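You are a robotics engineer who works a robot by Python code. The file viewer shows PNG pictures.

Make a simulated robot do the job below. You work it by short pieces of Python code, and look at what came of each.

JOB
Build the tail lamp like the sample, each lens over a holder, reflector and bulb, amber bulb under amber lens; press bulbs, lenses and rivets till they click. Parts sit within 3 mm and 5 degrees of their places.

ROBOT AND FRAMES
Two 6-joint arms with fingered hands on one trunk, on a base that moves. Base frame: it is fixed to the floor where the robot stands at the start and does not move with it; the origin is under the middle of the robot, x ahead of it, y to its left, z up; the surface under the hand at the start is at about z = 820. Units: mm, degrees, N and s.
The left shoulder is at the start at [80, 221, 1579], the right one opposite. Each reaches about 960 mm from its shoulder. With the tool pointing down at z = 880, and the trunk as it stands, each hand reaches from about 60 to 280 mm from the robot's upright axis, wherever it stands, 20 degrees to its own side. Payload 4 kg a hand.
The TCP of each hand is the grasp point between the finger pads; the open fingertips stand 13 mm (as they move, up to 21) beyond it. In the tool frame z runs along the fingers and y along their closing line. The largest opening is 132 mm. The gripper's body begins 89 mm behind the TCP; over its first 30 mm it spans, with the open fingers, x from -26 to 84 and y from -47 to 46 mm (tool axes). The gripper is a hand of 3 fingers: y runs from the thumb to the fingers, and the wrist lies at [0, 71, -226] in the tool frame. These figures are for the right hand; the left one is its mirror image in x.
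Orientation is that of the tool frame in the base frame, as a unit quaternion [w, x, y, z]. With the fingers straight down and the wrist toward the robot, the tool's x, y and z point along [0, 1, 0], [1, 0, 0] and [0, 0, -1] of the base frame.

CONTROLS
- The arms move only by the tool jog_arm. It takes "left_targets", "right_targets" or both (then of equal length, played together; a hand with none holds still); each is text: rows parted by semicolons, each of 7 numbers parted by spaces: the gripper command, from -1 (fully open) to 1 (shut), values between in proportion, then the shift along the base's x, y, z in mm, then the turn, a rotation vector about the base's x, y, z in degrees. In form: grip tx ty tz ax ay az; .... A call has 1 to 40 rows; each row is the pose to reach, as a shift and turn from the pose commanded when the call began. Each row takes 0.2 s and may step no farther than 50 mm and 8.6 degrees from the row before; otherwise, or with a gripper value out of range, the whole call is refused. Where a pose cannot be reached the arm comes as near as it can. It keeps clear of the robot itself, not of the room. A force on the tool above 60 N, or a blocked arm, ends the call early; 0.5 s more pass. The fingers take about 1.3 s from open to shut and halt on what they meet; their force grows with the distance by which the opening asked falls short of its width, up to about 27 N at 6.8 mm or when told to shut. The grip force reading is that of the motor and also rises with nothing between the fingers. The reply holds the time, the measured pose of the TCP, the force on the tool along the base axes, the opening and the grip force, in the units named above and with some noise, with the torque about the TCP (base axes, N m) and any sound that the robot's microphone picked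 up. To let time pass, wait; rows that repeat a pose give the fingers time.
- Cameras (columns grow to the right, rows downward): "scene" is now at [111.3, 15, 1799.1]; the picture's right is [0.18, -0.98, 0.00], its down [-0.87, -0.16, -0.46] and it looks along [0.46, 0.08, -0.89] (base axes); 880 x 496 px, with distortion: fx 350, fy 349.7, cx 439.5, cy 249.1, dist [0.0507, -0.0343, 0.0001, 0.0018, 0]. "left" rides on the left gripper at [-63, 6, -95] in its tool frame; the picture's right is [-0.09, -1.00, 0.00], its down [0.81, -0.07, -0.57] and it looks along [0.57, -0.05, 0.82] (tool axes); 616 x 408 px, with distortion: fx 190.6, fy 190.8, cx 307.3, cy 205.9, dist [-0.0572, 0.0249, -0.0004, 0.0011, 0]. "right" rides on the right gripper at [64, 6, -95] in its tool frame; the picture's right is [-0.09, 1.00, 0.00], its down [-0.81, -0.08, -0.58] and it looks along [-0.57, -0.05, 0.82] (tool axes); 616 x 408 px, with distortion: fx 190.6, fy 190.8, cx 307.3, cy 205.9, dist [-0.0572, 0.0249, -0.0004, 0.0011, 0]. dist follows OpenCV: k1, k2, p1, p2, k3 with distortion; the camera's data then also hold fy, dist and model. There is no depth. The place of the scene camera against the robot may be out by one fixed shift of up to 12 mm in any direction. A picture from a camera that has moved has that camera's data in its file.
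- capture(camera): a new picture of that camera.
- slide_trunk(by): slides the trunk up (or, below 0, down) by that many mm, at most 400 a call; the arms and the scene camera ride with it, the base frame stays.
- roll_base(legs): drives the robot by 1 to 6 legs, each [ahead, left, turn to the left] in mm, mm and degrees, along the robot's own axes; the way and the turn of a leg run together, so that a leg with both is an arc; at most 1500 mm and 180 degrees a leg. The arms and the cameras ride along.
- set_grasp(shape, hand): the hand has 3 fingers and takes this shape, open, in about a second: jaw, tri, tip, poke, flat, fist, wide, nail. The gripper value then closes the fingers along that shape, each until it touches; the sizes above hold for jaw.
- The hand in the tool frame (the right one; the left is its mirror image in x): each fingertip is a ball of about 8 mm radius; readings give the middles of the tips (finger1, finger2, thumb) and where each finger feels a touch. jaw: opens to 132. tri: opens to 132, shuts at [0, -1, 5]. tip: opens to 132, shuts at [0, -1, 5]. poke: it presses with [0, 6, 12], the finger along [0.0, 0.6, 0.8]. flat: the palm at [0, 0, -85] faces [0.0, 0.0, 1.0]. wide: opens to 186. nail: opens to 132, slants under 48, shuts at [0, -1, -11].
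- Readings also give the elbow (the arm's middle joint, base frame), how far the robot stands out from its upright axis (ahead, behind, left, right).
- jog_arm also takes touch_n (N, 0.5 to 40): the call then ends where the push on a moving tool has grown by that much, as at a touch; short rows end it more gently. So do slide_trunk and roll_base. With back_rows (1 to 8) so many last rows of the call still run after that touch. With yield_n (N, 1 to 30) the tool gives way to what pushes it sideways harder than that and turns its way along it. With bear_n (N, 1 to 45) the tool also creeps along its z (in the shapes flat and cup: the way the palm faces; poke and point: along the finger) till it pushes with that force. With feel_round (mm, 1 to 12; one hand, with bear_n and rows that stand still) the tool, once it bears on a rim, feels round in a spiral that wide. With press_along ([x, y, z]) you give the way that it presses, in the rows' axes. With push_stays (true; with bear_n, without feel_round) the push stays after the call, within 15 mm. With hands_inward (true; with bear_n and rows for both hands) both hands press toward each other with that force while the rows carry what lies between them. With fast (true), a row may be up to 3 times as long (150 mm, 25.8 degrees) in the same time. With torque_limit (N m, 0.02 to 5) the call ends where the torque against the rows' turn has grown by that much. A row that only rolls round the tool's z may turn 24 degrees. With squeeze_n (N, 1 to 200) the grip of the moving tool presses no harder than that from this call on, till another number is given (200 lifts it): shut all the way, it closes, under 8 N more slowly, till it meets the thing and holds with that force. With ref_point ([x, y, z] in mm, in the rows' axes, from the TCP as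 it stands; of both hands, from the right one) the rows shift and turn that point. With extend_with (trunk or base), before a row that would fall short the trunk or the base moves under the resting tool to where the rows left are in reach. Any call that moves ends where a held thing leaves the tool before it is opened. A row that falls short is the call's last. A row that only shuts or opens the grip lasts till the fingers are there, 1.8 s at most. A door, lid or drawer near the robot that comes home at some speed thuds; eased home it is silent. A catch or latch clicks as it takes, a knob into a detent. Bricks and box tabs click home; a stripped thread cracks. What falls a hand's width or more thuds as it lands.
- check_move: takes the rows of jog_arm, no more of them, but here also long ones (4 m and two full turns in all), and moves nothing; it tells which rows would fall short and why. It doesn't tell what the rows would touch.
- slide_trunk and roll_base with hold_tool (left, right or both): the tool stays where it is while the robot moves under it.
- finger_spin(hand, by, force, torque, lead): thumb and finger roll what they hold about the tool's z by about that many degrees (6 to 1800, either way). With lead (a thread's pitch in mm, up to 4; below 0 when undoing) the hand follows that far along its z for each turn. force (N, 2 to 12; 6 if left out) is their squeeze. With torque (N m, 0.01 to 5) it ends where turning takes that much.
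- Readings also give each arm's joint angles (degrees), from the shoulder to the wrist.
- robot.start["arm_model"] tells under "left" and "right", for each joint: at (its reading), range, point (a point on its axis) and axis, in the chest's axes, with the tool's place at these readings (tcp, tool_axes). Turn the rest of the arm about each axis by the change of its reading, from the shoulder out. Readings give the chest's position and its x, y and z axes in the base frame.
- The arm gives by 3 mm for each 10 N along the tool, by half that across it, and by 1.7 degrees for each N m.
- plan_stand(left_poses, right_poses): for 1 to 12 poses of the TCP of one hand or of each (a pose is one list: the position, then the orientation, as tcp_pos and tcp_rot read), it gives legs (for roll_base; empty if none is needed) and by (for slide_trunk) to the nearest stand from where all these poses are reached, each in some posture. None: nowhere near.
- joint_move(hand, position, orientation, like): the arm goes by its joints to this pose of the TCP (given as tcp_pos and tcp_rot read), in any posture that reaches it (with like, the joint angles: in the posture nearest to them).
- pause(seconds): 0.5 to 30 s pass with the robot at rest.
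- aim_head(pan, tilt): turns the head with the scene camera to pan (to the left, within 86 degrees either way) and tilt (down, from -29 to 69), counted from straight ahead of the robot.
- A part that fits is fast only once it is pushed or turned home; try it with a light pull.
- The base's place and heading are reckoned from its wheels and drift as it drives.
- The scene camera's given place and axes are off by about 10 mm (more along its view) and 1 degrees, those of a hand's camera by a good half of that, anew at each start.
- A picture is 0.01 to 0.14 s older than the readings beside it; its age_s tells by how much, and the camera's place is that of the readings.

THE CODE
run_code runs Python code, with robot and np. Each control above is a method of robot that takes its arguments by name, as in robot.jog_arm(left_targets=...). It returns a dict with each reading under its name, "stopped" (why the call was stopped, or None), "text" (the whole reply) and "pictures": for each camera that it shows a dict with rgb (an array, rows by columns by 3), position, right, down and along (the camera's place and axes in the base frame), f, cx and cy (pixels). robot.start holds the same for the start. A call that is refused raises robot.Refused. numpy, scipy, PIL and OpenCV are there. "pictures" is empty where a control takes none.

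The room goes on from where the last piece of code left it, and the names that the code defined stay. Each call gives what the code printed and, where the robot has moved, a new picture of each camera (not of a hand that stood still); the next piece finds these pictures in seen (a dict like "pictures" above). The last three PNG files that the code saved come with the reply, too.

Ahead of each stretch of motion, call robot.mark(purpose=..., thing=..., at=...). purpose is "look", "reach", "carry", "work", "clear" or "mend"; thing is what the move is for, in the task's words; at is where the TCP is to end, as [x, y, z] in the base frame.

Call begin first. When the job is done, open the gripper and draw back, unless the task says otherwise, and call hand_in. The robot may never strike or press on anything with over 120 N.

Request:
begin()

```text
The code runs in /workdir/runs/start0.
clock: 0.0
left_tcp_pos: [442.0, 594.3, 984.7]
left_tcp_rot: [-0.001, 0.708, 0.707, 0.0]
left_ft_force: [0.9, -0.2, 0.1]
left_wrist_torque: [-0.02, 0.03, 0.03]
left_width: 131.8
left_gripper_force: 0.2
left_shape: jaw
left_fingertips: [[-12.0, 73.7, 4.8], [11.7, 73.5, 4.1], [-0.2, -75.6, 3.7]]
left_joint angles: [40.9, 32.0, 0.0, 53.1, -27.5, -114.6, -45.9]
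left_elbow: [253.9, 370.8, 1280.7]
right_tcp_pos: [617.1, -288.2, 985.4]
right_tcp_rot: [-0.001, 0.707, 0.707, -0.001]
right_ft_force: [-0.5, 0.5, -0.1]
right_wrist_torque: [0.03, -0.01, -0.01]
right_width: 131.8
right_gripper_force: 0.1
right_shape: jaw
right_fingertips: [[12.0, 74.3, 4.5], [-11.9, 74.8, 5.0], [0.0, -75.1, 4.1]]
right_joint angles: [6.4, 43.2, 0.0, 33.0, -4.5, -115.9, -6.9]
right_elbow: [363.8, -249.5, 1332.2]
trunk travel left (down, up): [-832.0, 8.0]
robot x, y, heading: [1.4, -0.6, 0.0]
stands out: [746.0, 290.0, 650.0, 331.0]
chest position: [6.0, 1.6, 1578.4]
chest axes: [[1.0, 0.0, -0.0032], [0.0, 1.0, -0.0008], [0.0032, 0.0008, 1.0]]
head pan, tilt: [10.2, 62.1]
at 0 s; pictures: scene, right, left
```

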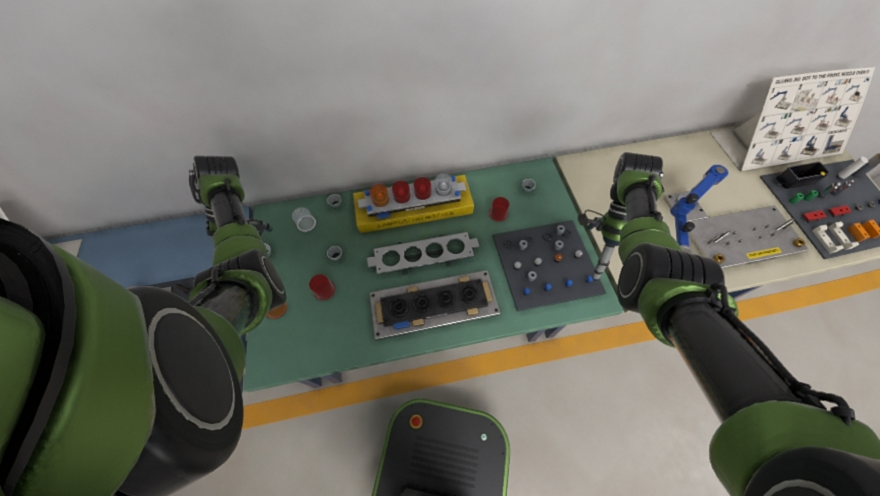

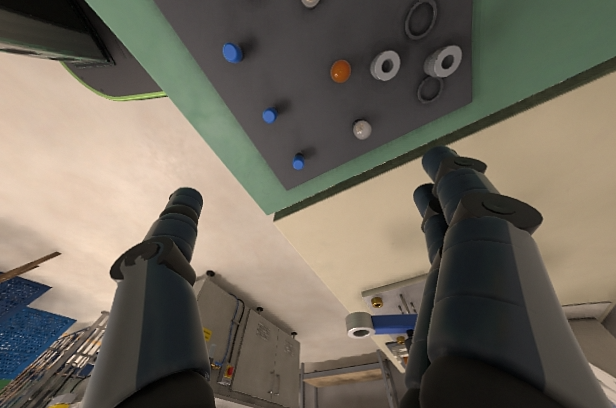

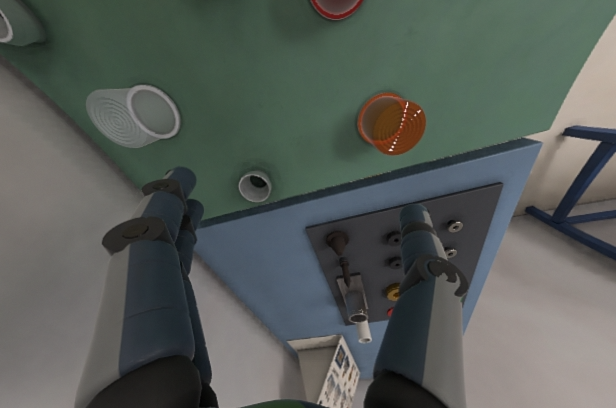

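```python
from PIL import Image
import cv2, json
s=robot.start
print(s.keys())
for k,p in s['pictures'].items():
    print(k,{a:(b if a!='rgb' else b.shape) for a,b in p.items()})
print(s['arm_model'])
def crop(p,box,z,name):
    im=Image.fromarray(p['rgb'] if isinstance(p,dict) else p).crop(box)
    im=im.resize((int(im.width*z),int(im.height*z)),Image.BICUBIC); im.save(name)
p=s['pictures']['scene']
crop(p,(340,160,510,350),6,'a.png')
crop(p,(470,165,640,325),6,'b.png')
crop(p,(230,170,400,340),6,'c.png')
```

```text
dict_keys(['stopped', 'text', 'clock', 'left_tcp_pos', 'left_tcp_rot', 'left_ft_force', 'left_wrist_torque', 'left_width', 'left_gripper_force', 'left_shape', 'left_fingertips', 'left_joint angles', 'left_elbow', 'right_tcp_pos', 'right_tcp_rot', 'right_ft_force', 'right_wrist_torque', 'right_width', 'right_gripper_force', 'right_shape', 'right_fingertips', 'right_joint angles', 'right_elbow', 'trunk travel left (down, up)', 'robot x, y, heading', 'stands out', 'chest position', 'chest axes', 'head pan, tilt', 'pictures', 'arm_model'])
scene {'position': array([ 111.3,   15. , 1799.1]), 'right': array([ 1.763e-01, -9.843e-01,  2.000e-04]), 'down': array([-0.8717, -0.1562, -0.4645]), 'along': array([ 0.4573,  0.0817, -0.8856]), 'f': 350.0, 'cx': 439.5, 'cy': 249.1, 'fy': 349.7, 'dist': array([ 0.0507, -0.0343,  0.0001,  0.0018,  0.    ]), 'model': 'radial', 'age_s': 0.049, 'rgb': (496, 880, 3)}
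right {'position': array([ 623.1, -224.2, 1082.2]), 'right': array([ 9.958e-01, -9.130e-02, -4.000e-04]), 'down': array([-0.0744, -0.8146,  0.5751]), 'along': array([-0.0529, -0.5727, -0.8181]), 'f': 190.6, 'cx': 307.3, 'cy': 205.9, 'fy': 190.8, 'dist': array([-0.0572,  0.0249, -0.0004,  0.0011,  0.    ]), 'model': 'radial', 'age_s': 0.021, 'rgb': (408, 616, 3)}
left {'position': array([ 448.2,  531.5, 1081.4]), 'right': array([-9.958e-01, -9.140e-02,  1.000e-04]), 'down': array([-0.0747,  0.8143,  0.5757]), 'along': array([-0.0527,  0.5733, -0.8177]), 'f': 190.6, 'cx': 307.3, 'cy': 205.9, 'fy': 190.8, 'dist': array([-0.0572,  0.0249, -0.0004,  0.0011,  0.    ]), 'model': 'radial', 'age_s': 0.026, 'rgb': (408, 616, 3)}
{'left': {'at': [40.9, 31.96, 0.0, 53.1, -27.52, -114.6, -45.89], 'range': [[-107.0, 107.0], [-66.0, 124.0], [0.0, 0.0], [2.0, 147.0], [-164.0, 164.0], [-115.0, 115.0], [-172.0, 172.0]], 'point': [[74.7, 219.5, 104.2], [75.0, 219.5, 0.6], [120.3, 258.6, -94.7], [250.3, 370.8, -296.8], [330.4, 440.1, -343.7], [505.6, 591.8, -363.1], [460.9, 591.9, -417.0]], 'axis': [[-0.0032, -0.0008, 1.0], [0.6547, -0.7559, 0.0015], [0.0, 0.0, 0.0], [0.6547, -0.7559, 0.0015], [-0.7533, -0.6524, 0.0831], [0.552, -0.696, -0.4592], [0.6386, -0.0013, 0.7696]], 'slides': [False, False, False, False, False, False, False], 'tcp': [436.1, 592.1, -589.1], 'tool_axes': [[0.0008, 1.0, 0.001], [1.0, -0.0008, 0.0055], [0.0055, 0.001, -1.0]]}, 'right': {'at': [6.37, 43.25, 0.0, 32.98, -4.53, -115.87, -6.87], 'range': [[-107.0, 107.0], [-66.0, 124.0], [0.0, 0.0], [2.0, 147.0], [-164.0, 164.0], [-115.0, 115.0], [-172.0, 172.0]], 'point': [[74.7, -222.2, 103.8], [75.0, -222.1, 0.2], [151.8, -230.6, -81.5], [358.6, -253.5, -246.1], [455.4, -264.2, -308.7], [680.1, -289.2, -363.4], [635.4, -289.1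, -417.2]], 'axis': [[0.0032, 0.0008, -1.0], [-0.1109, -0.9938, -0.0012], [0.0, 0.0, 0.0], [-0.1109, -0.9938, -0.0012], [0.966, -0.1075, -0.2351], [-0.0921, -0.9929, 0.0756], [-0.6389, 0.0007, -0.7693]], 'slides': [False, False, False, False, False, False, False], 'tcp': [610.5, -289.0, -589.3], 'tool_axes': [[0.0, 1.0, 0.0009], [1.0, 0.0, 0.0051], [0.0051, 0.0009, -1.0]]}}
at 0 s; pictures: a.png, b.png, c.png
```

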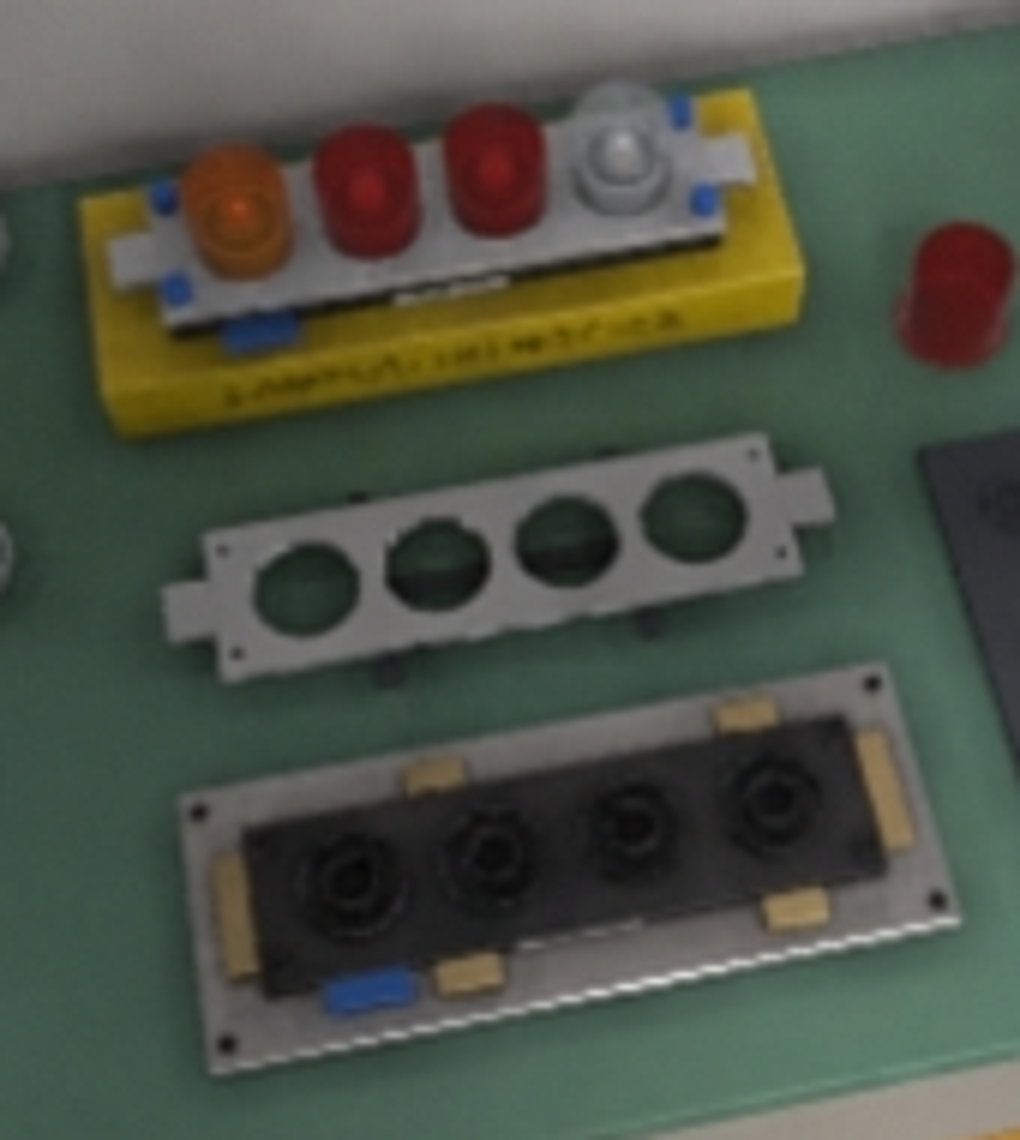

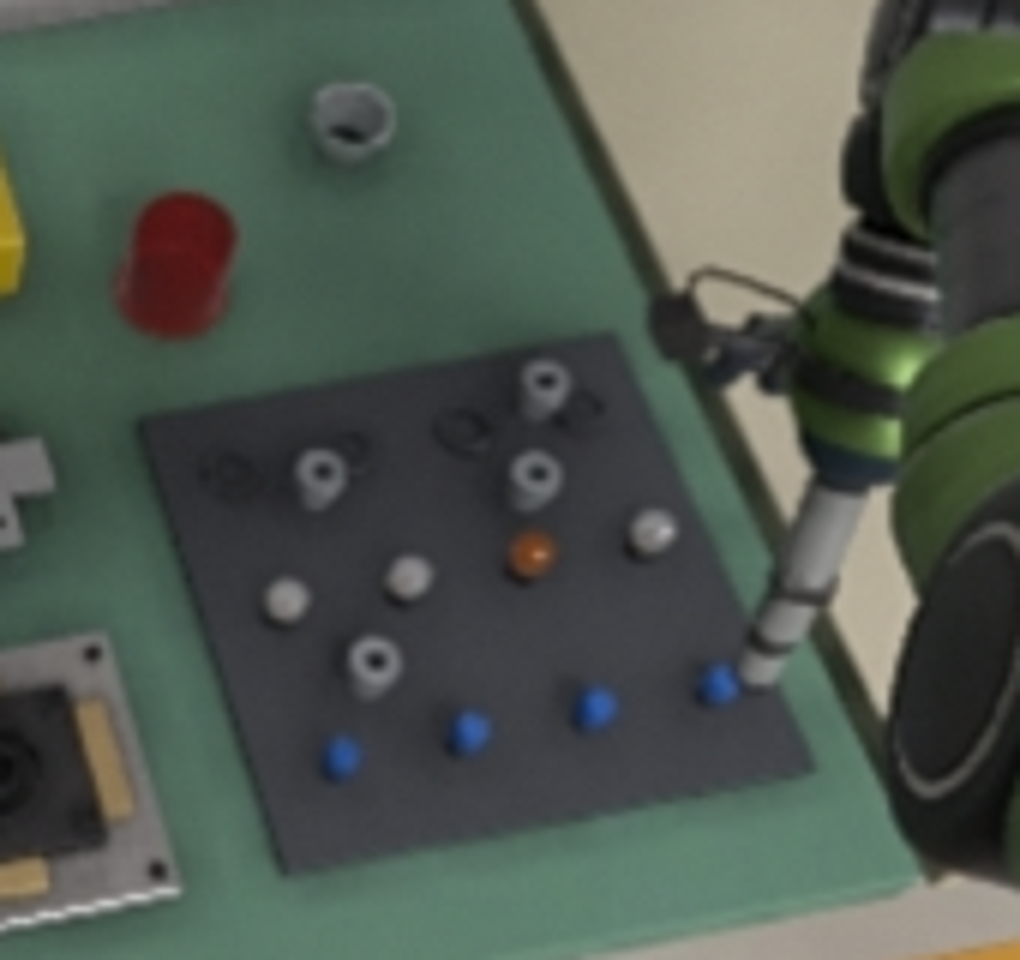

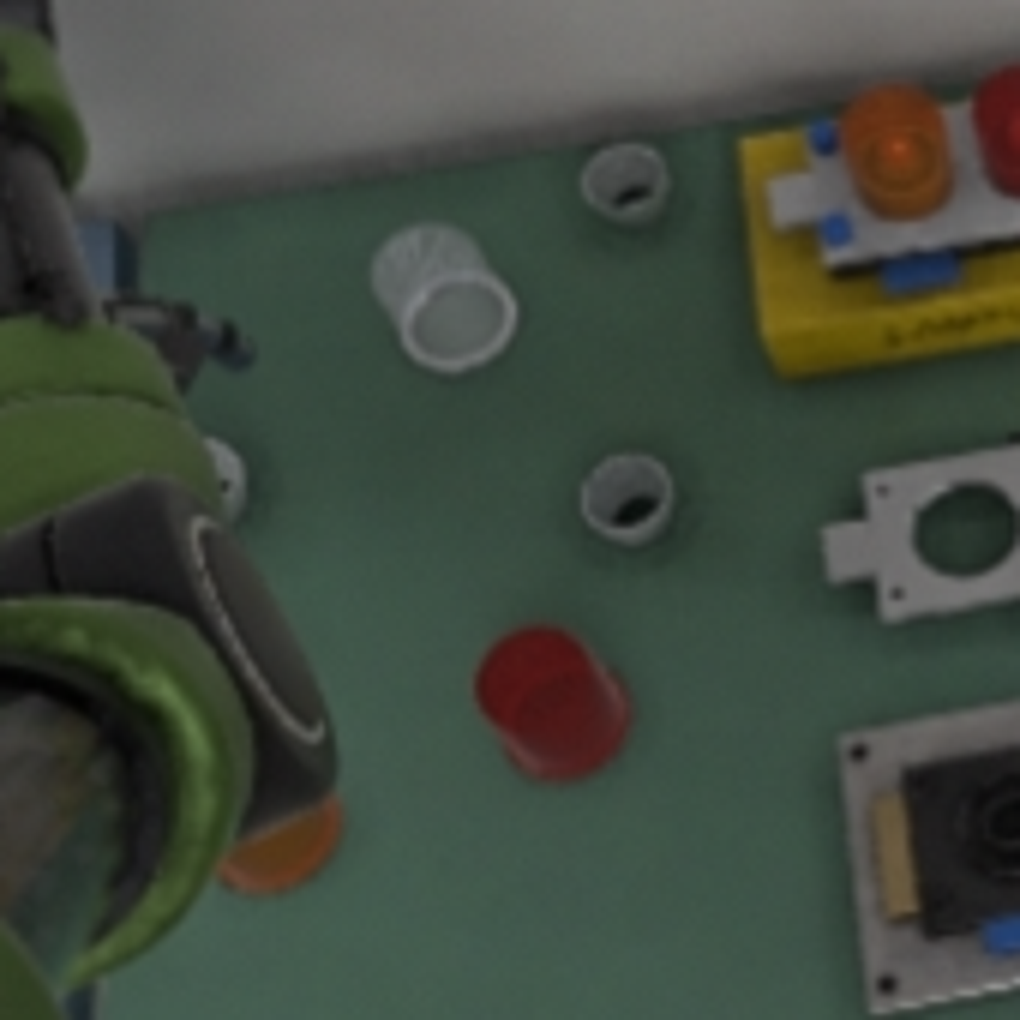

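```python
def avg(cam,n=6):
    ps=[robot.capture(camera=cam)['pictures'][cam] for i in range(n)]
    p=dict(ps[-1]); p['rgb']=np.clip(np.mean([q['rgb'].astype(float) for q in ps],0)+.5,0,255).astype(np.uint8)
    for k in ['position','right','down','along']:
        p[k]=np.mean([q[k] for q in ps],0)
    return p
def Kd(p):
    return np.array([[p['f'],0,p['cx']],[0,p.get('fy',p['f']),p['cy']],[0,0,1.]]),np.array(p['dist'],float)
def ray(p,u,v):
    K,d=Kd(p)
    x,y=cv2.undistortPointsIter(np.array([[[u,v]]],float),K,d,None,None,(cv2.TERM_CRITERIA_COUNT|cv2.TERM_CRITERIA_EPS,100,1e-10))[0,0]
    r=x*np.array(p['right'])+y*np.array(p['down'])+np.array(p['along'])
    return r/np.linalg.norm(r)
def onz(p,u,v,z):
    r=ray(p,u,v); o=np.array(p['position']); return o+r*(z-o[2])/r[2]
def proj(p,X):
    X=np.atleast_2d(np.array(X,float))-np.array(p['position'])
    C=np.stack([X@p['right'],X@p['down'],X@p['along']],1)
    K,d=Kd(p)
    x=C[:,0]/C[:,2]; y=C[:,1]/C[:,2]; r2=x*x+y*y
    rad=1+d[0]*r2+d[1]*r2**2+d[4]*r2**3
    xd=x*rad+2*d[2]*x*y+d[3]*(r2+2*x*x); yd=y*rad+d[2]*(r2+2*y*y)+2*d[3]*x*y
    return np.stack([K[0,0]*xd+K[0,2],K[1,1]*yd+K[1,2]],1)
S0=avg('scene',8); R0=avg('right',6); L0=avg('left',6)
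print(robot.capture(camera='scene')['text'])
def cp(x0,y0,z,u,v): return (x0+(u+.5)/z-.5,y0+(v+.5)/z-.5)
for n,(u,v),z in [('s1',(350,880),840),('s2',(493,853),840),('s3',(633,825),840),('s4',(773,797),840),('bez1',(305,588),840),('bez4',(693,517),840),('samp1',(238,210),880),('samp4',(622,155),880),('fixFL',(212,1075),825),('fixFR',(960,918),825),('fixBL',(180,797),825),('fixBR',(882,662),825)]:
    print(n,onz(S0,*cp(340,160,6,u,v),z).round(1))
for n,(u,v),z in [('h1',(320,468),845),('h2',(375,658),845),('h3',(537,472),845),('h4',(546,378),845),('b1',(286,600),840),('b2',(408,577),840),('b3',(532,553),840),('b4',(652,530),840),('r1',(342,755),835),('r4',(718,683),835),('refl',(353,113),845),('red',(172,290),820)]:
    print(n,onz(S0,*cp(470,165,6,u,v),z).round(1))
for n,(u,v),z in [('refl',(625,180),845),('refl',(627,495),845),('clear',(458,320),820),('red',(565,720),820),('amber',(275,835),820)]:
    print(n,onz(S0,*cp(230,170,6,u,v),z).round(1))
crop(R0,(200,0,500,200),4,'a.png')
crop(L0,(60,0,460,220),3,'b.png')
crop(S0,(340,160,510,350),6,'c.png')
```

```text
taken
s1 [404.7 187.6 840. ]
s2 [429.8 123.5 840. ]
s3 [455.4  60.1 840. ]
s4 [481.5  -4.1 840. ]
bez1 [551.3 245.9 840. ]
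bez4 [626.7  57.9 840. ]
samp1 [747.1 326.  880. ]
samp4 [819.9 129.3 880. ]
fixFL [307.5 231.2 825. ]
fixFR [ 442.6 -100.3  825. ]
fixBL [436.  282.2 825. ]
fixBR [569.1 -48.7 825. ]
h1 [ 672.  -147.2  845. ]
h2 [ 569.6 -180.8  845. ]
h3 [ 689.1 -256.3  845. ]
h4 [ 747.  -259.6  845. ]
b1 [ 596.  -136.4  840. ]
b2 [ 619.7 -195.6  840. ]
b3 [ 644.3 -256.2  840. ]
b4 [ 668.2 -315.3  840. ]
r1 [ 519.9 -169.9  835. ]
r4 [ 590.8 -348.1  835. ]
refl [ 905.2 -149.4  845. ]
red [785.5 -63.2 820. ]
refl [724.5 480.5 845. ]
refl [537.  418.3 845. ]
clear [635.  552.5 820. ]
red [422.8 419.5 820. ]
amber [342.7 536.1 820. ]
at 0 s; pictures: a.png, b.png, c.png
```

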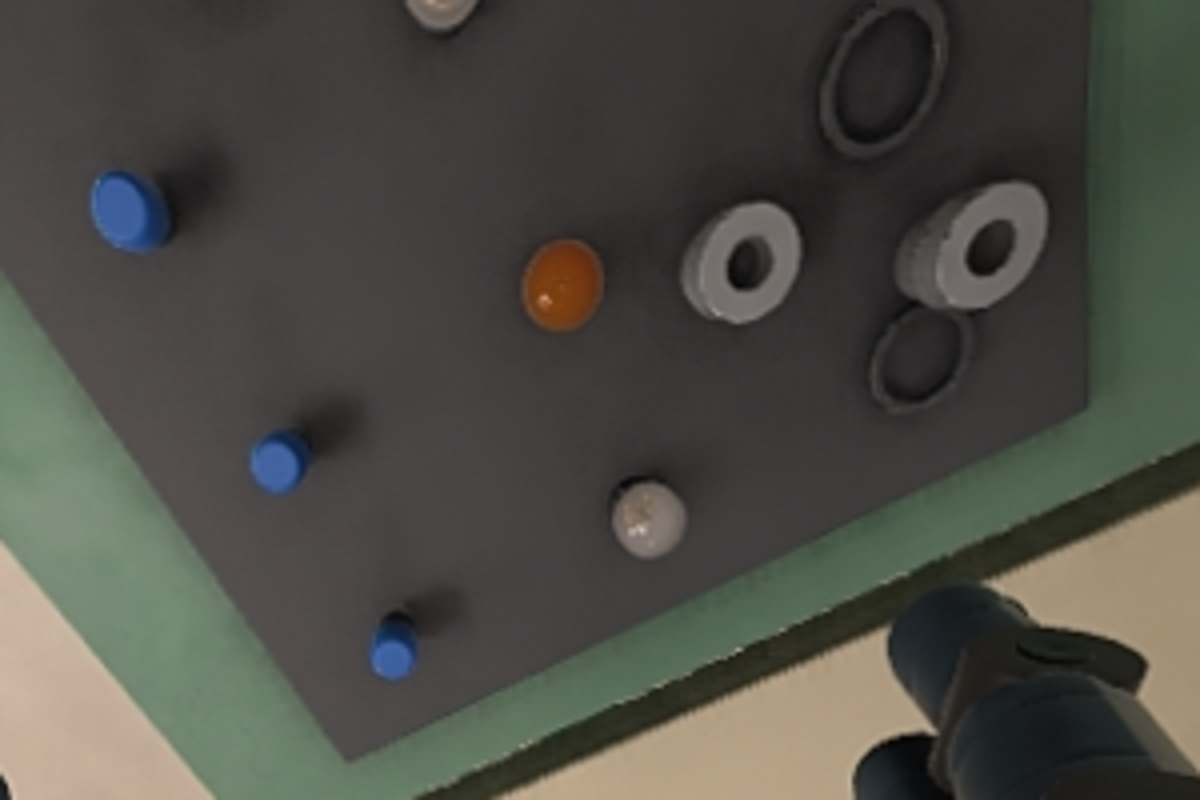

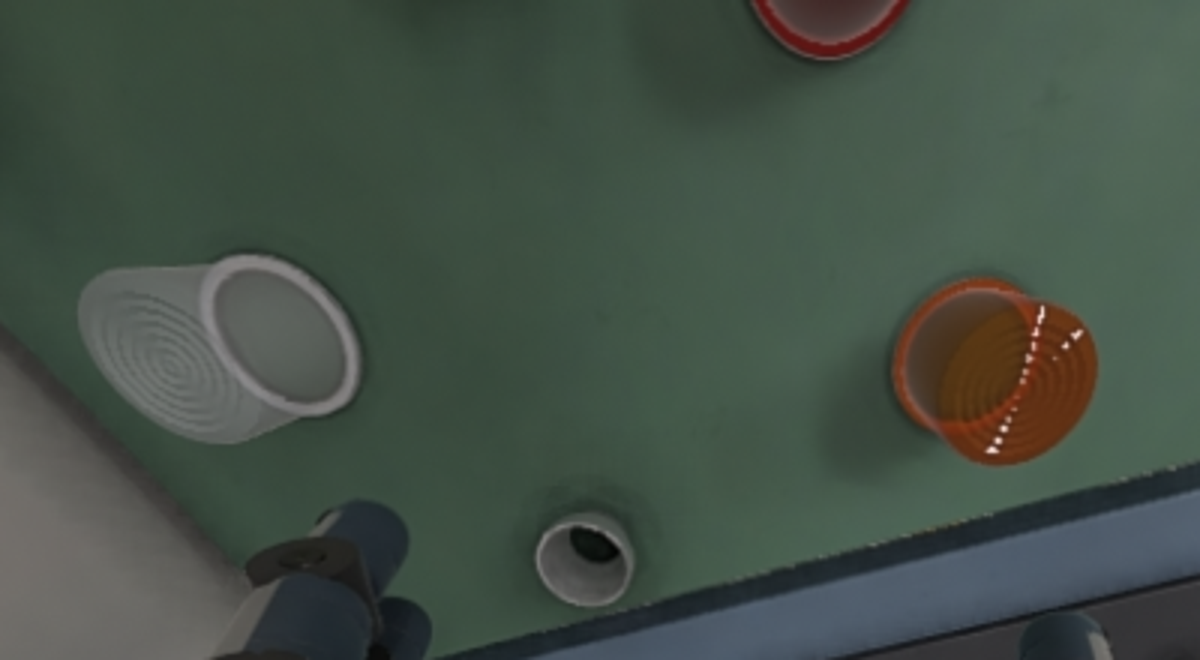

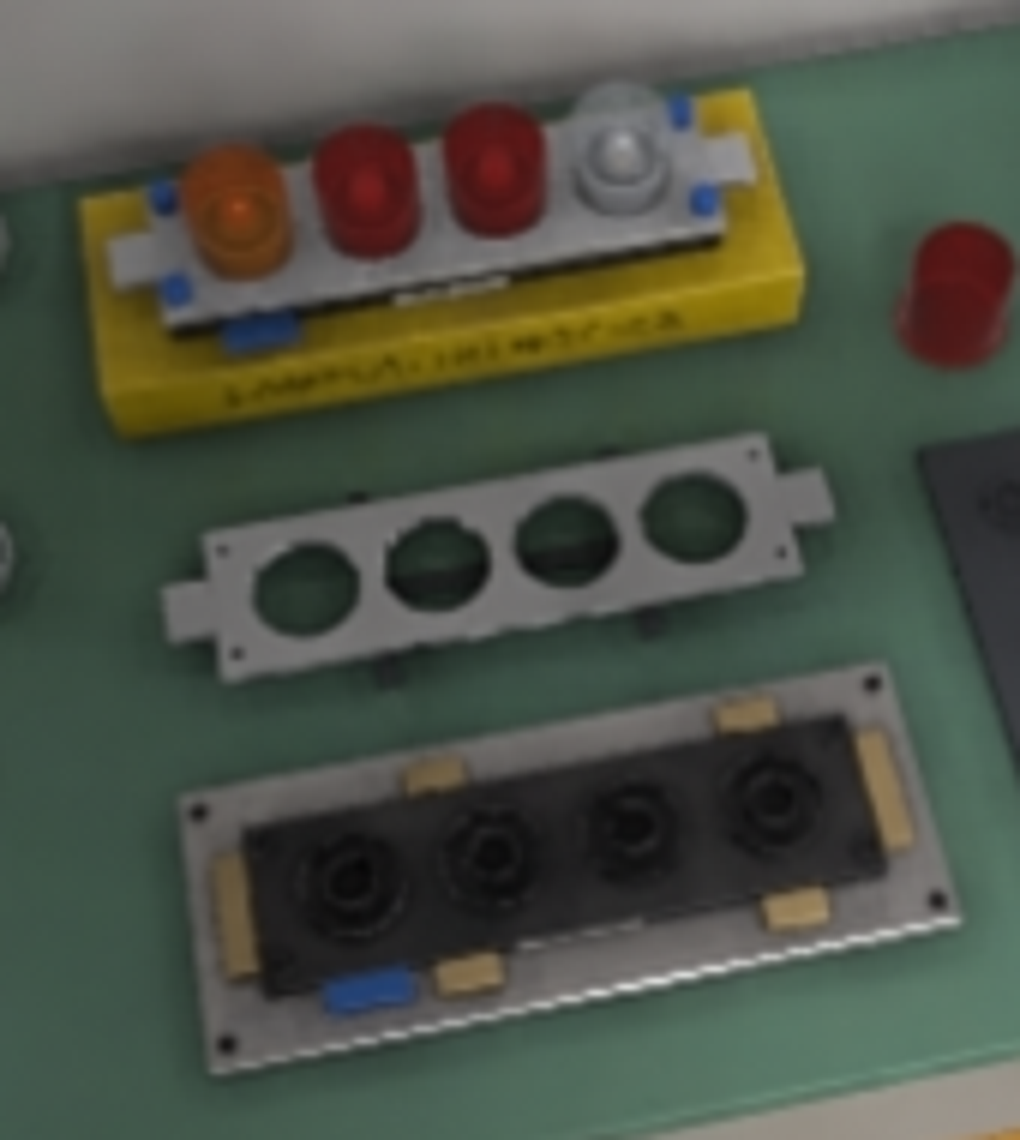

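```python
from scipy.spatial.transform import Rotation as Rot
from scipy.optimize import least_squares
AM=s['arm_model']
def fk(h,q):
    m=AM[h]; R=np.eye(3); t=np.zeros(3); pts=[]
    for i in range(7):
        p=np.array(m['point'][i]); pts.append(R@p+t)
        a=np.array(m['axis'][i])
        if np.linalg.norm(a)<.5: continue
        Ri=Rot.from_rotvec(a/np.linalg.norm(a)*np.radians(q[i]-m['at'][i])).as_matrix()
        t=R@(p-Ri@p)+t; R=R@Ri
    return R@np.array(m['tcp'])+t, R@np.array(m['tool_axes']).T, pts
def ik(h,P,Rt,q0):
    m=AM[h]; idx=[0,1,3,4,5,6]
    lo=np.array([m['range'][i][0] for i in idx]); hi=np.array([m['range'][i][1] for i in idx])
    def full(x): q=np.zeros(7); q[idx]=x; return q
    def f(x):
        p,R,_=fk(h,full(x)); return np.r_[p-P,200*Rot.from_matrix(R@Rt.T).as_rotvec()]
    r=least_squares(f,np.clip(np.array(q0)[idx],lo+.01,hi-.01),bounds=(lo,hi),max_nfev=60)
    return full(r.x),np.linalg.norm(r.fun)
R0m=np.array([[0,1,0],[1,0,0],[0,0,-1.]]).T
def Rz(a): return Rot.from_euler('z',a,degrees=True).as_matrix()
def Rdown(yaw): return Rz(yaw)@R0m
for (u,v) in [(246,390),(620,314),(553,157),(255,206)]:
    X=onz(S0,u,v,820); print(X.round(),(Rz(-21.8)@X).round())
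for z in (200,300,400): print('base front',onz(S0,430,399,z).round())
for (u,v) in [(320,385),(545,340)]: print('leg',(Rz(-21.8)@onz(S0,u,v,0)).round())
for h in ['left','right']:
    pts=np.array(AM[h]['point']); print(np.linalg.norm(pts[3]-pts[1]),np.linalg.norm(pts[5]-pts[3]))
import time
t=time.time()
for chest in (1578,1400,1300,1200):
  for P in [(445,100),(445,-100),(420,-460),(784,-395),(600,-440)]:
    out=[]
    for yaw in (-45,-90,-135,-180):
        q,e=ik('right',np.array([P[0],P[1],850-chest]),Rdown(yaw),[10,20,0,70,-60,-50,-60])
        out.append('%d:%s'%(yaw,np.delete(q,2).round().astype(int).tolist() if e<1 else 'x'))
    print(chest,P,*out)
print(time.time()-t)
```

```text
[125. 525. 820.] [311. 441. 820.]
[ 502. -436.  820.] [ 304. -591.  820.]
[1061. -233.  820.] [ 899. -611.  820.]
[668. 741. 820.] [896. 440. 820.]
base front [232.  77. 200.]
base front [225.  73. 300.]
base front [217.  69. 400.]
leg [429. 490.   0.]
leg [ 415. -637.    0.]
376.91980579428304 344.1144867627633
376.9331638367736 344.08724184427416
1578 (445, 100) -45:[-33, 29, 33, 40, -76, 63] -90:[-34, 16, 54, -138, 53, -77] -135:x -180:[-47, 14, 56, -39, -48, -112]
1578 (445, -100) -45:[-10, 12, 60, 32, -96, 51] -90:[-8, 2, 72, -138, 73, -94] -135:[-13, -5, 79, -150, 44, -48] -180:[-22, -6, 80, -23, -39, -145]
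1578 (420, -460) -45:[36, 25, 39, 6, -104, 8] -90:[42, 19, 49, -151, 97, -136] -135:[45, 9, 63, -139, 76, -101] -180:[41, 1, 74, -145, 48, -59]
1578 (784, -395) -45:x -90:x -135:x -180:x
1578 (600, -440) -45:x -90:x -135:x -180:[26, 30, 31, -145, 29, -52]
1400 (445, 100) -45:[-33, 19, 81, 41, -105, 87] -90:[-34, 10, 92, -147, 79, -55] -135:x -180:[-47, 9, 94, -29, -75, -132]
1400 (445, -100) -45:x -90:[-8, -1, 106, -140, 96, -74] -135:[-13, -8, 113, -159, 71, -33] -180:[-22, -9, 113, -15, -68, -157]
1400 (420, -460) -45:x -90:x -135:[44, 5, 99, -139, 100, -81] -180:[41, -2, 107, -154, 74, -41]
1400 (784, -395) -45:x -90:x -135:x -180:x
1400 (600, -440) -45:x -90:[29, 37, 50, -144, 106, -114] -135:[30, 26, 69, -142, 84, -75] -180:[26, 19, 80, -162, 63, -29]
1300 (445, 100) -45:x -90:[-34, 14, 104, -148, 93, -47] -135:x -180:[-47, 13, 106, -28, -89, -140]
1300 (445, -100) -45:x -90:[-8, 4, 118, -138, 109, -63] -135:x -180:[-22, -4, 126, -14, -85, -161]
1300 (420, -460) -45:x -90:x -135:[44, 9, 111, -136, 112, -69] -180:x
1300 (784, -395) -45:x -90:x -135:x -180:x
1300 (600, -440) -45:x -90:x -135:[29, 28, 82, -142, 97, -65] -180:x
1200 (445, 100) -45:x -90:[-34, 22, 112, -146, 106, -38] -135:x -180:[-47, 21, 114, -29, -103, -147]
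1200 (445, -100) -45:x -90:x -135:x -180:[-22, 6, 135, -14, -103, -166]
1200 (420, -460) -45:x -90:x -135:x -180:x
1200 (784, -395) -45:x -90:x -135:[19, 63, 35, -144, 80, -64] -180:x
1200 (600, -440) -45:x -90:x -135:[29, 34, 90, -140, 107, -56] -180:x
6.006042242050171
at 0 s; pictures: none, as the robot has not moved
```

```python
def rotm(a,deg):
    a=np.array(a,float); a/=np.linalg.norm(a); t=np.radians(deg)
    K=np.array([[0,-a[2],a[1]],[a[2],0,-a[0]],[-a[1],a[0],0]]); return np.eye(3)+np.sin(t)*K+(1-np.cos(t))*K@K
def wrap(a): return (a+180)%360-180
def aik(h,P,Rt):
    # P,Rt in chest axes -> both wrist branches
    m=AM[h]; pt=np.array(m['point']); ax=np.array(m['axis']); at=np.array(m['at'])
    T0=np.array(m['tool_axes']).T
    W=np.array(P)+Rt@(T0.T@(pt[5]-np.array(m['tcp'])))
    S=pt[1]; d=W-S; d0=pt[5]-S
    daz=np.degrees(np.arctan2(d[1],d[0])-np.arctan2(d0[1],d0[0]))
    q=at.copy(); q[0]+=daz*np.sign(ax[0][2])
    l1=np.linalg.norm(pt[3]-S); l2=np.linalg.norm(pt[5]-pt[3]); D=np.linalg.norm(d)
    c=(D*D-l1*l1-l2*l2)/(2*l1*l2)
    if abs(c)>1: return []
    el=lambda v:np.degrees(np.arctan2(v[2],np.hypot(v[0],v[1])))
    b=np.degrees(np.arccos(c)); e1=el(d)-np.degrees(np.arctan2(l2*np.sin(np.radians(b)),l1+l2*c))
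    q[1]+=e1-el(pt[3]-S); q[3]+=b-(el(pt[5]-pt[3])-el(pt[3]-S))
    R3=rotm(ax[0],q[0]-at[0])@rotm(ax[1],q[1]-at[1])@rotm(ax[3],q[3]-at[3])
    M=R3.T@Rt@T0.T
    a4=ax[4]/np.linalg.norm(ax[4]); a5=ax[5]-a4*(a4@ax[5]); a5/=np.linalg.norm(a5); a6=ax[6]/np.linalg.norm(ax[6])
    t=M@a6; out=[]
    th0=np.degrees(np.arctan2(np.cross(a4,a6)@a5,a4@a6))
    for sg in (1,-1):
        th=sg*np.degrees(np.arccos(np.clip(a4@t,-1,1))); d5=th-th0
        v=rotm(a5,d5)@a6; vp=v-a4*(a4@v); tp=t-a4*(a4@t)
        d4=np.degrees(np.arctan2(np.cross(vp,tp)@a4,vp@tp))
        N=(rotm(a4,d4)@rotm(a5,d5)).T@M
        d6=np.degrees(Rot.from_matrix(N).as_rotvec()@a6)
        qq=q.copy(); qq[4]=wrap(at[4]+d4); qq[5]=wrap(at[5]+d5); qq[6]=wrap(at[6]+d6); out.append(qq)
    out.sort(key=lambda q:q[5]); return out
def margin(h,q):
    r=np.array(AM[h]['range']); mm=np.minimum(q-r[:,0],r[:,1]-q); mm[2]=999; mm[3]-=10; return mm.min()
print(aik('right',np.array([445,-100,850-1578]),Rdown(-45)))
def ranges(h,P,chest,br):
    ok=[]
    for yaw in range(-270,271,10):
        o=aik(h,np.array([P[0],P[1],P[2]-chest]),Rdown(yaw))
        if o and margin(h,o[br])>4 and abs(o[br][5])>12: ok.append(yaw)
    ok=[y for y in ok if -180<=y<180]
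    rs=[]
    for y in ok:
        if rs and y-rs[-1][1]==10: rs[-1][1]=y
        else: rs.append([y,y])
    return rs
for fw,chest in ((50,1500),(50,1420),(50,1350)):
  print('--',fw,chest)
  for h,Ps in (('right',[(445,102,850),(445,-102,850),(445,-102,960),(419,-463,840),(461,-300,840),(597,-439,840),(784,-395,840),(705,-271,860),(603,0,840)]),('left',[(851,256,840),(795,356,860),(693,492,840),(518,450,860)])):
    for P in Ps:
        Q=(P[0]-fw-5,P[1],P[2]); print(h,P,'A',ranges(h,Q,chest,0),'B',ranges(h,Q,chest,1))
```

```text
[array([ -9.69426146,  11.53887458,   0.        ,  60.0400458 ,
        31.85507393, -96.48618278,  51.2821217 ]), array([  -9.69426146,   11.53887458,    0.        ,   60.0400458 ,
       -148.14333676,   96.49374783, -128.71769866])]
-- 50 1500
right (445, 102, 850) A [[-180, -150], [-120, -10], [100, 170]] B [[-180, -160], [-110, -10], [100, 170]]
right (445, -102, 850) A [[-180, -170], [-150, -50], [90, 170]] B [[-180, -180], [-130, -50], [90, 170]]
right (445, -102, 960) A [[-180, -170], [-150, -70], [110, 170]] B [[-130, -70], [110, 170]]
right (419, -463, 840) A [[-180, -100], [20, 130], [150, 170]] B [[-180, -100], [20, 120], [170, 170]]
right (461, -300, 840) A [[-180, -80], [50, 150]] B [[-170, -80], [50, 140]]
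right (597, -439, 840) A [[-180, -60], [10, 140], [170, 170]] B [[-180, -70], [20, 130]]
right (784, -395, 840) A [] B []
right (705, -271, 860) A [[-170, -90], [80, 160]] B [[-160, -90], [80, 150]]
right (603, 0, 840) A [[-180, -170], [-140, -20], [80, 170]] B [[-180, -180], [-130, -20], [80, 170]]
left (851, 256, 840) A [] B []
left (795, 356, 860) A [] B []
left (693, 492, 840) A [[-180, -160], [-140, -120], [170, 170]] B [[-180, -170], [-130, -120], [170, 170]]
left (518, 450, 860) A [[-180, -160], [-140, -30], [90, 170]] B [[-180, -180], [-120, -30], [90, 170]]
-- 50 1420
right (445, 102, 850) A [[-180, -150], [-120, -30], [130, 170]] B [[-180, -160], [-100, -30], [130, 170]]
right (445, -102, 850) A [[-180, -170], [-150, -70], [110, 170]] B [[-130, -70], [110, 170]]
right (445, -102, 960) A [[-180, -180], [-140, -90], [130, 170]] B [[-130, -90], [130, 170]]
right (419, -463, 840) A [[-180, -120], [40, 130], [150, 170]] B [[-180, -120], [40, 110], [170, 170]]
right (461, -300, 840) A [[-180, -100], [70, 150]] B [[-170, -100], [70, 140]]
right (597, -439, 840) A [[-180, -90], [40, 140], [170, 170]] B [[-180, -90], [40, 130]]
right (784, -395, 840) A [[-180, -160], [130, 150]] B [[-170, -160], [130, 140]]
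right (705, -271, 860) A [[-170, -40], [30, 160]] B [[-160, -40], [30, 150]]
right (603, 0, 840) A [[-180, -170], [-140, -40], [90, 170]] B [[-180, -180], [-130, -40], [90, 170]]
left (851, 256, 840) A [] B []
left (795, 356, 860) A [[-180, -180], [-160, -120], [140, 170]] B [[-140, -120], [140, 170]]
left (693, 492, 840) A [[-180, -170], [-140, -70], [120, 170]] B [[-180, -180], [-130, -70], [120, 170]]
left (518, 450, 860) A [[-180, -160], [-130, -50], [110, 170]] B [[-180, -180], [-120, -50], [110, 170]]
-- 50 1350
right (445, 102, 850) A [[-180, -150], [-120, -50], [140, 170]] B [[-180, -170], [-100, -50], [140, 170]]
right (445, -102, 850) A [[-180, -170], [-140, -80], [120, 170]] B [[-130, -80], [120, 170]]
right (445, -102, 960) A [] B []
right (419, -463, 840) A [[-180, -140], [60, 130], [160, 170]] B [[-180, -140], [60, 110], [170, 170]]
right (461, -300, 840) A [[-180, -110], [90, 150]] B [[-160, -110], [90, 140]]
right (597, -439, 840) A [[-180, -110], [60, 140], [170, 170]] B [[-170, -110], [60, 120]]
right (784, -395, 840) A [[-180, -120], [90, 150]] B [[-170, -120], [90, 140]]
right (705, -271, 860) A [[-170, -80], [70, 160]] B [[-150, -80], [70, 140]]
right (603, 0, 840) A [[-180, -170], [-140, -60], [110, 170]] B [[-120, -60], [110, 170]]
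left (851, 256, 840) A [[-160, -150], [160, 170]] B [[-150, -150], [160, 160]]
left (795, 356, 860) A [[-180, -180], [-150, -90], [120, 170]] B [[-140, -90], [120, 160]]
left (693, 492, 840) A [[-180, -170], [-140, -40], [90, 170]] B [[-180, -180], [-120, -40], [90, 170]]
left (518, 450, 860) A [[-180, -170], [-130, -70], [130, 170]] B [[-180, -180], [-120, -70], [130, 170]]
at 0 s; pictures: none, as the robot has not moved
```

```python
crop(L0,(280,150,540,408),4,'a.png')
for (u,v) in [(337,245),(348,282),(357,315),(365,338),(306,228),(502,183),(396,239),(455,227),(255,185)]:
    X=onz(L0,u,v,825); print((u,v),(Rz(-21.8)@X).round())
for (u,v) in [(688,205),(718,172),(684,240)]:
    X=onz(S0,u,v,825); print((u,v),(Rz(-21.8)@X).round())
crop(S0,(340,160,490,240),9,'b.png')
```

```text
(337, 245) [636. 605. 825.]
(348, 282) [636. 734. 825.]
(357, 315) [638. 904. 825.]
(365, 338) [ 634. 1078.  825.]
(306, 228) [681. 546. 825.]
(502, 183) [362. 545. 825.]
(396, 239) [525. 622. 825.]
(455, 227) [419. 623. 825.]
(255, 185) [731. 440. 825.]
(688, 205) [ 605. -966.  825.]
(718, 172) [  711. -1137.   825.]
(684, 240) [ 487. -885.  825.]
at 0 s; pictures: a.png, b.png
```

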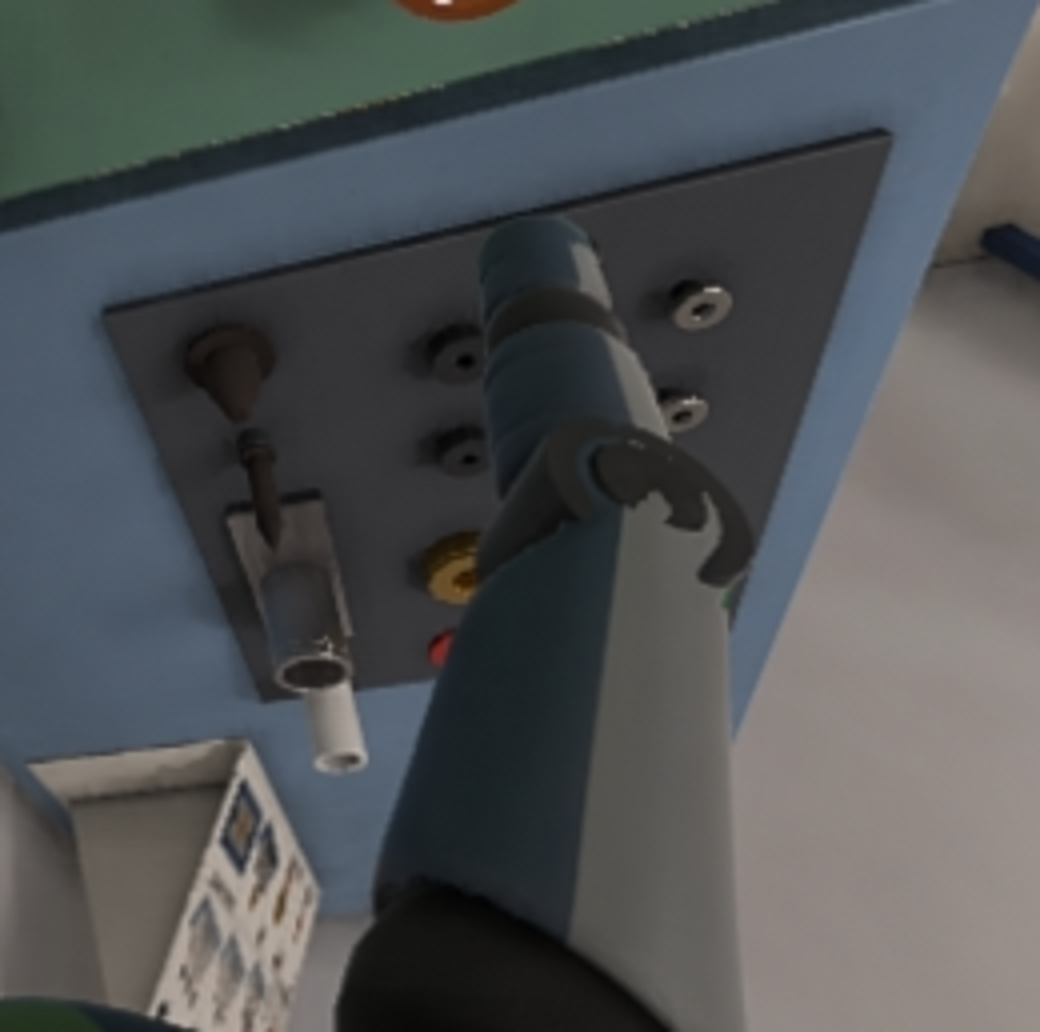

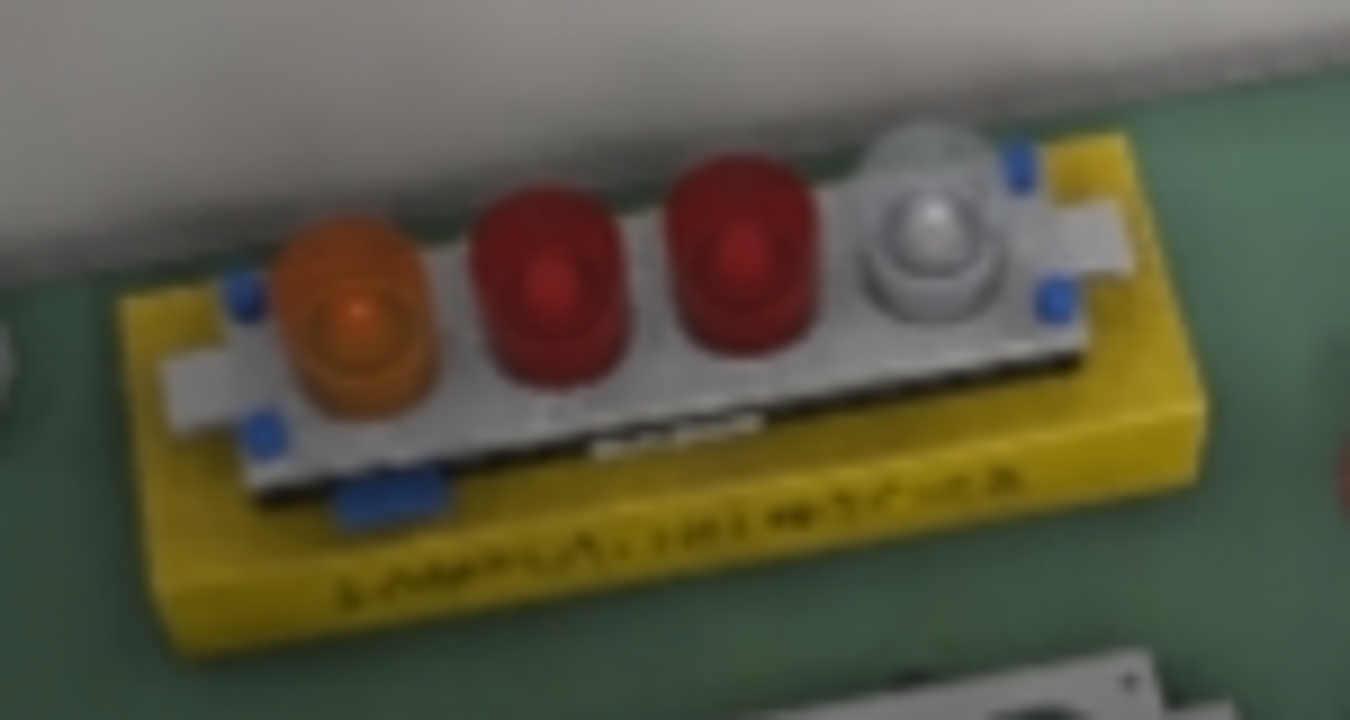

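```python
robot.mark(purpose='reach',thing='holder',at=[666,-87,985])
r=robot.roll_base(legs=[[84,-66,21.8]])
print(r['text'])
r=robot.aim_head(pan=0,tilt=64)
print(r['text'])
```

```text
clock: 2.1
left_tcp_pos: [276.8, 670.3, 987.1]
left_tcp_rot: [-0.001, 0.557, 0.831, -0.002]
left_ft_force: [-0.2, -0.3, 0.4]
left_wrist_torque: [0.0, 0.02, -0.01]
left_width: 131.8
left_gripper_force: 0.1
left_shape: jaw
left_fingertips: [[-12.0, 73.7, 4.8], [11.7, 73.5, 4.1], [-0.2, -75.6, 3.7]]
left_joint angles: [40.9, 32.1, 0.0, 52.8, -27.5, -114.6, -45.9]
left_elbow: [185.9, 394.1, 1280.7]
right_tcp_pos: [774.4, -78.2, 986.1]
right_tcp_rot: [0.0, 0.557, 0.831, -0.002]
right_ft_force: [0.6, -0.1, 0.1]
right_wrist_torque: [0.01, 0.0, 0.0]
right_width: 131.8
right_gripper_force: 0.0
right_shape: jaw
right_fingertips: [[12.0, 74.3, 4.5], [-11.9, 74.8, 5.0], [0.0, -75.1, 4.1]]
right_joint angles: [6.3, 43.5, 0.0, 32.5, -4.5, -115.7, -6.8]
right_elbow: [523.9, -141.7, 1331.8]
trunk travel left (down, up): [-832.0, 8.0]
robot x, y, heading: [93.4, -47.0, 22.2]
stands out: [747.0, 290.0, 650.0, 330.0]
chest position: [98.2, -44.4, 1578.9]
chest axes: [[0.9249, 0.3801, -0.004], [-0.3801, 0.925, -0.0008], [0.0034, 0.0023, 1.0]]
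head pan, tilt: [10.2, 62.1]
clock: 3.2
left_tcp_pos: [275.6, 669.6, 986.1]
left_tcp_rot: [-0.001, 0.557, 0.831, -0.001]
left_ft_force: [-0.1, -0.1, -0.5]
left_wrist_torque: [0.0, -0.03, 0.01]
left_width: 131.8
left_gripper_force: 0.1
left_shape: jaw
left_fingertips: [[-12.0, 73.7, 4.8], [11.7, 73.5, 4.1], [-0.2, -75.6, 3.7]]
left_joint angles: [40.9, 32.1, 0.0, 52.9, -27.5, -114.6, -45.9]
left_elbow: [185.9, 394.1, 1280.7]
right_tcp_pos: [772.8, -79.4, 985.5]
right_tcp_rot: [0.0, 0.557, 0.831, -0.001]
right_ft_force: [0.0, 0.2, -0.7]
right_wrist_torque: [0.02, 0.0, 0.01]
right_width: 131.8
right_gripper_force: 0.0
right_shape: jaw
right_fingertips: [[12.0, 74.3, 4.5], [-11.9, 74.8, 5.0], [0.0, -75.1, 4.1]]
right_joint angles: [6.3, 43.4, 0.0, 32.6, -4.5, -115.7, -6.8]
right_elbow: [523.9, -141.7, 1331.8]
trunk travel left (down, up): [-832.0, 8.0]
robot x, y, heading: [93.4, -47.0, 22.2]
stands out: [746.0, 290.0, 650.0, 330.0]
chest position: [96.8, -44.6, 1579.1]
chest axes: [[0.9249, 0.3801, -0.003], [-0.3801, 0.9249, -0.0008], [0.0025, 0.0019, 1.0]]
head pan, tilt: [0.1, 64.0]
at 3 s; pictures: scene, right, left
```

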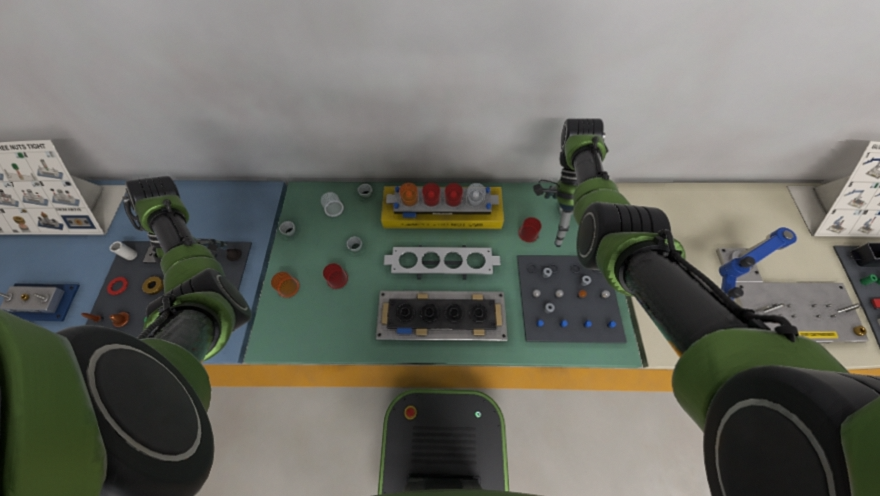

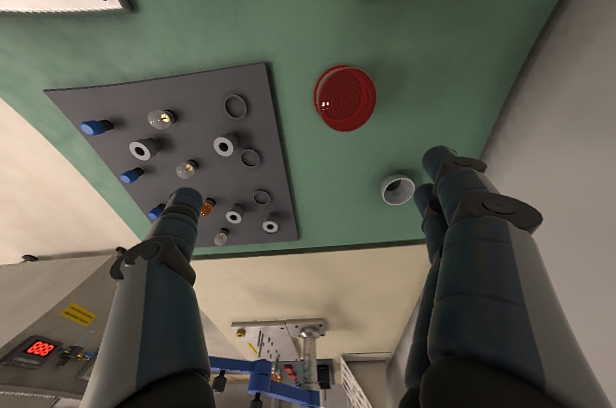

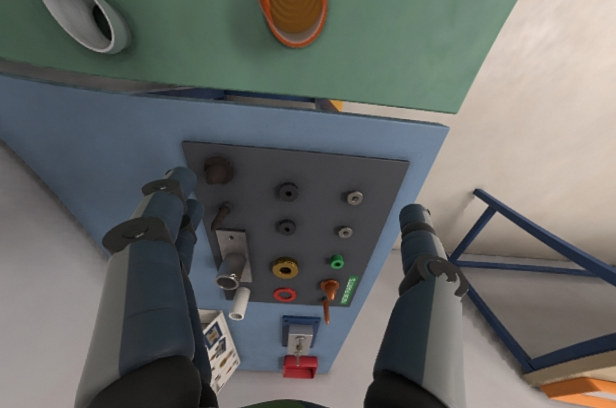

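```python
HD=22.2; O=np.array([93.4,-47.0,0]); RW=Rz(HD)
def toW(X): return (np.array(X,float)-O)@RW
def toB(X): return np.array(X,float)@RW.T+O
def picW(p):
    q=dict(p); q['position']=toW(p['position'])
    for k in ['right','down','along']: q[k]=np.array(p[k])@RW
    return q
S1=picW(avg('scene',8)); R1=picW(avg('right',6)); L1=picW(avg('left',6))
S0w,R0w,L0w=picW(S0),picW(R0),picW(L0)
crop(R1,(60,50,310,260),5,'a.png')
crop(S1,(365,170,520,350),7,'b.png')
crop(R1,(290,50,440,220),6,'c.png')
print(S1['position'],R1['position'])
```

```text
[1.08422334e+02 1.54840227e+00 1.79670000e+03] [ 622.84823342 -222.64177085 1080.6       ]
at 3 s; pictures: a.png, b.png, c.png
```

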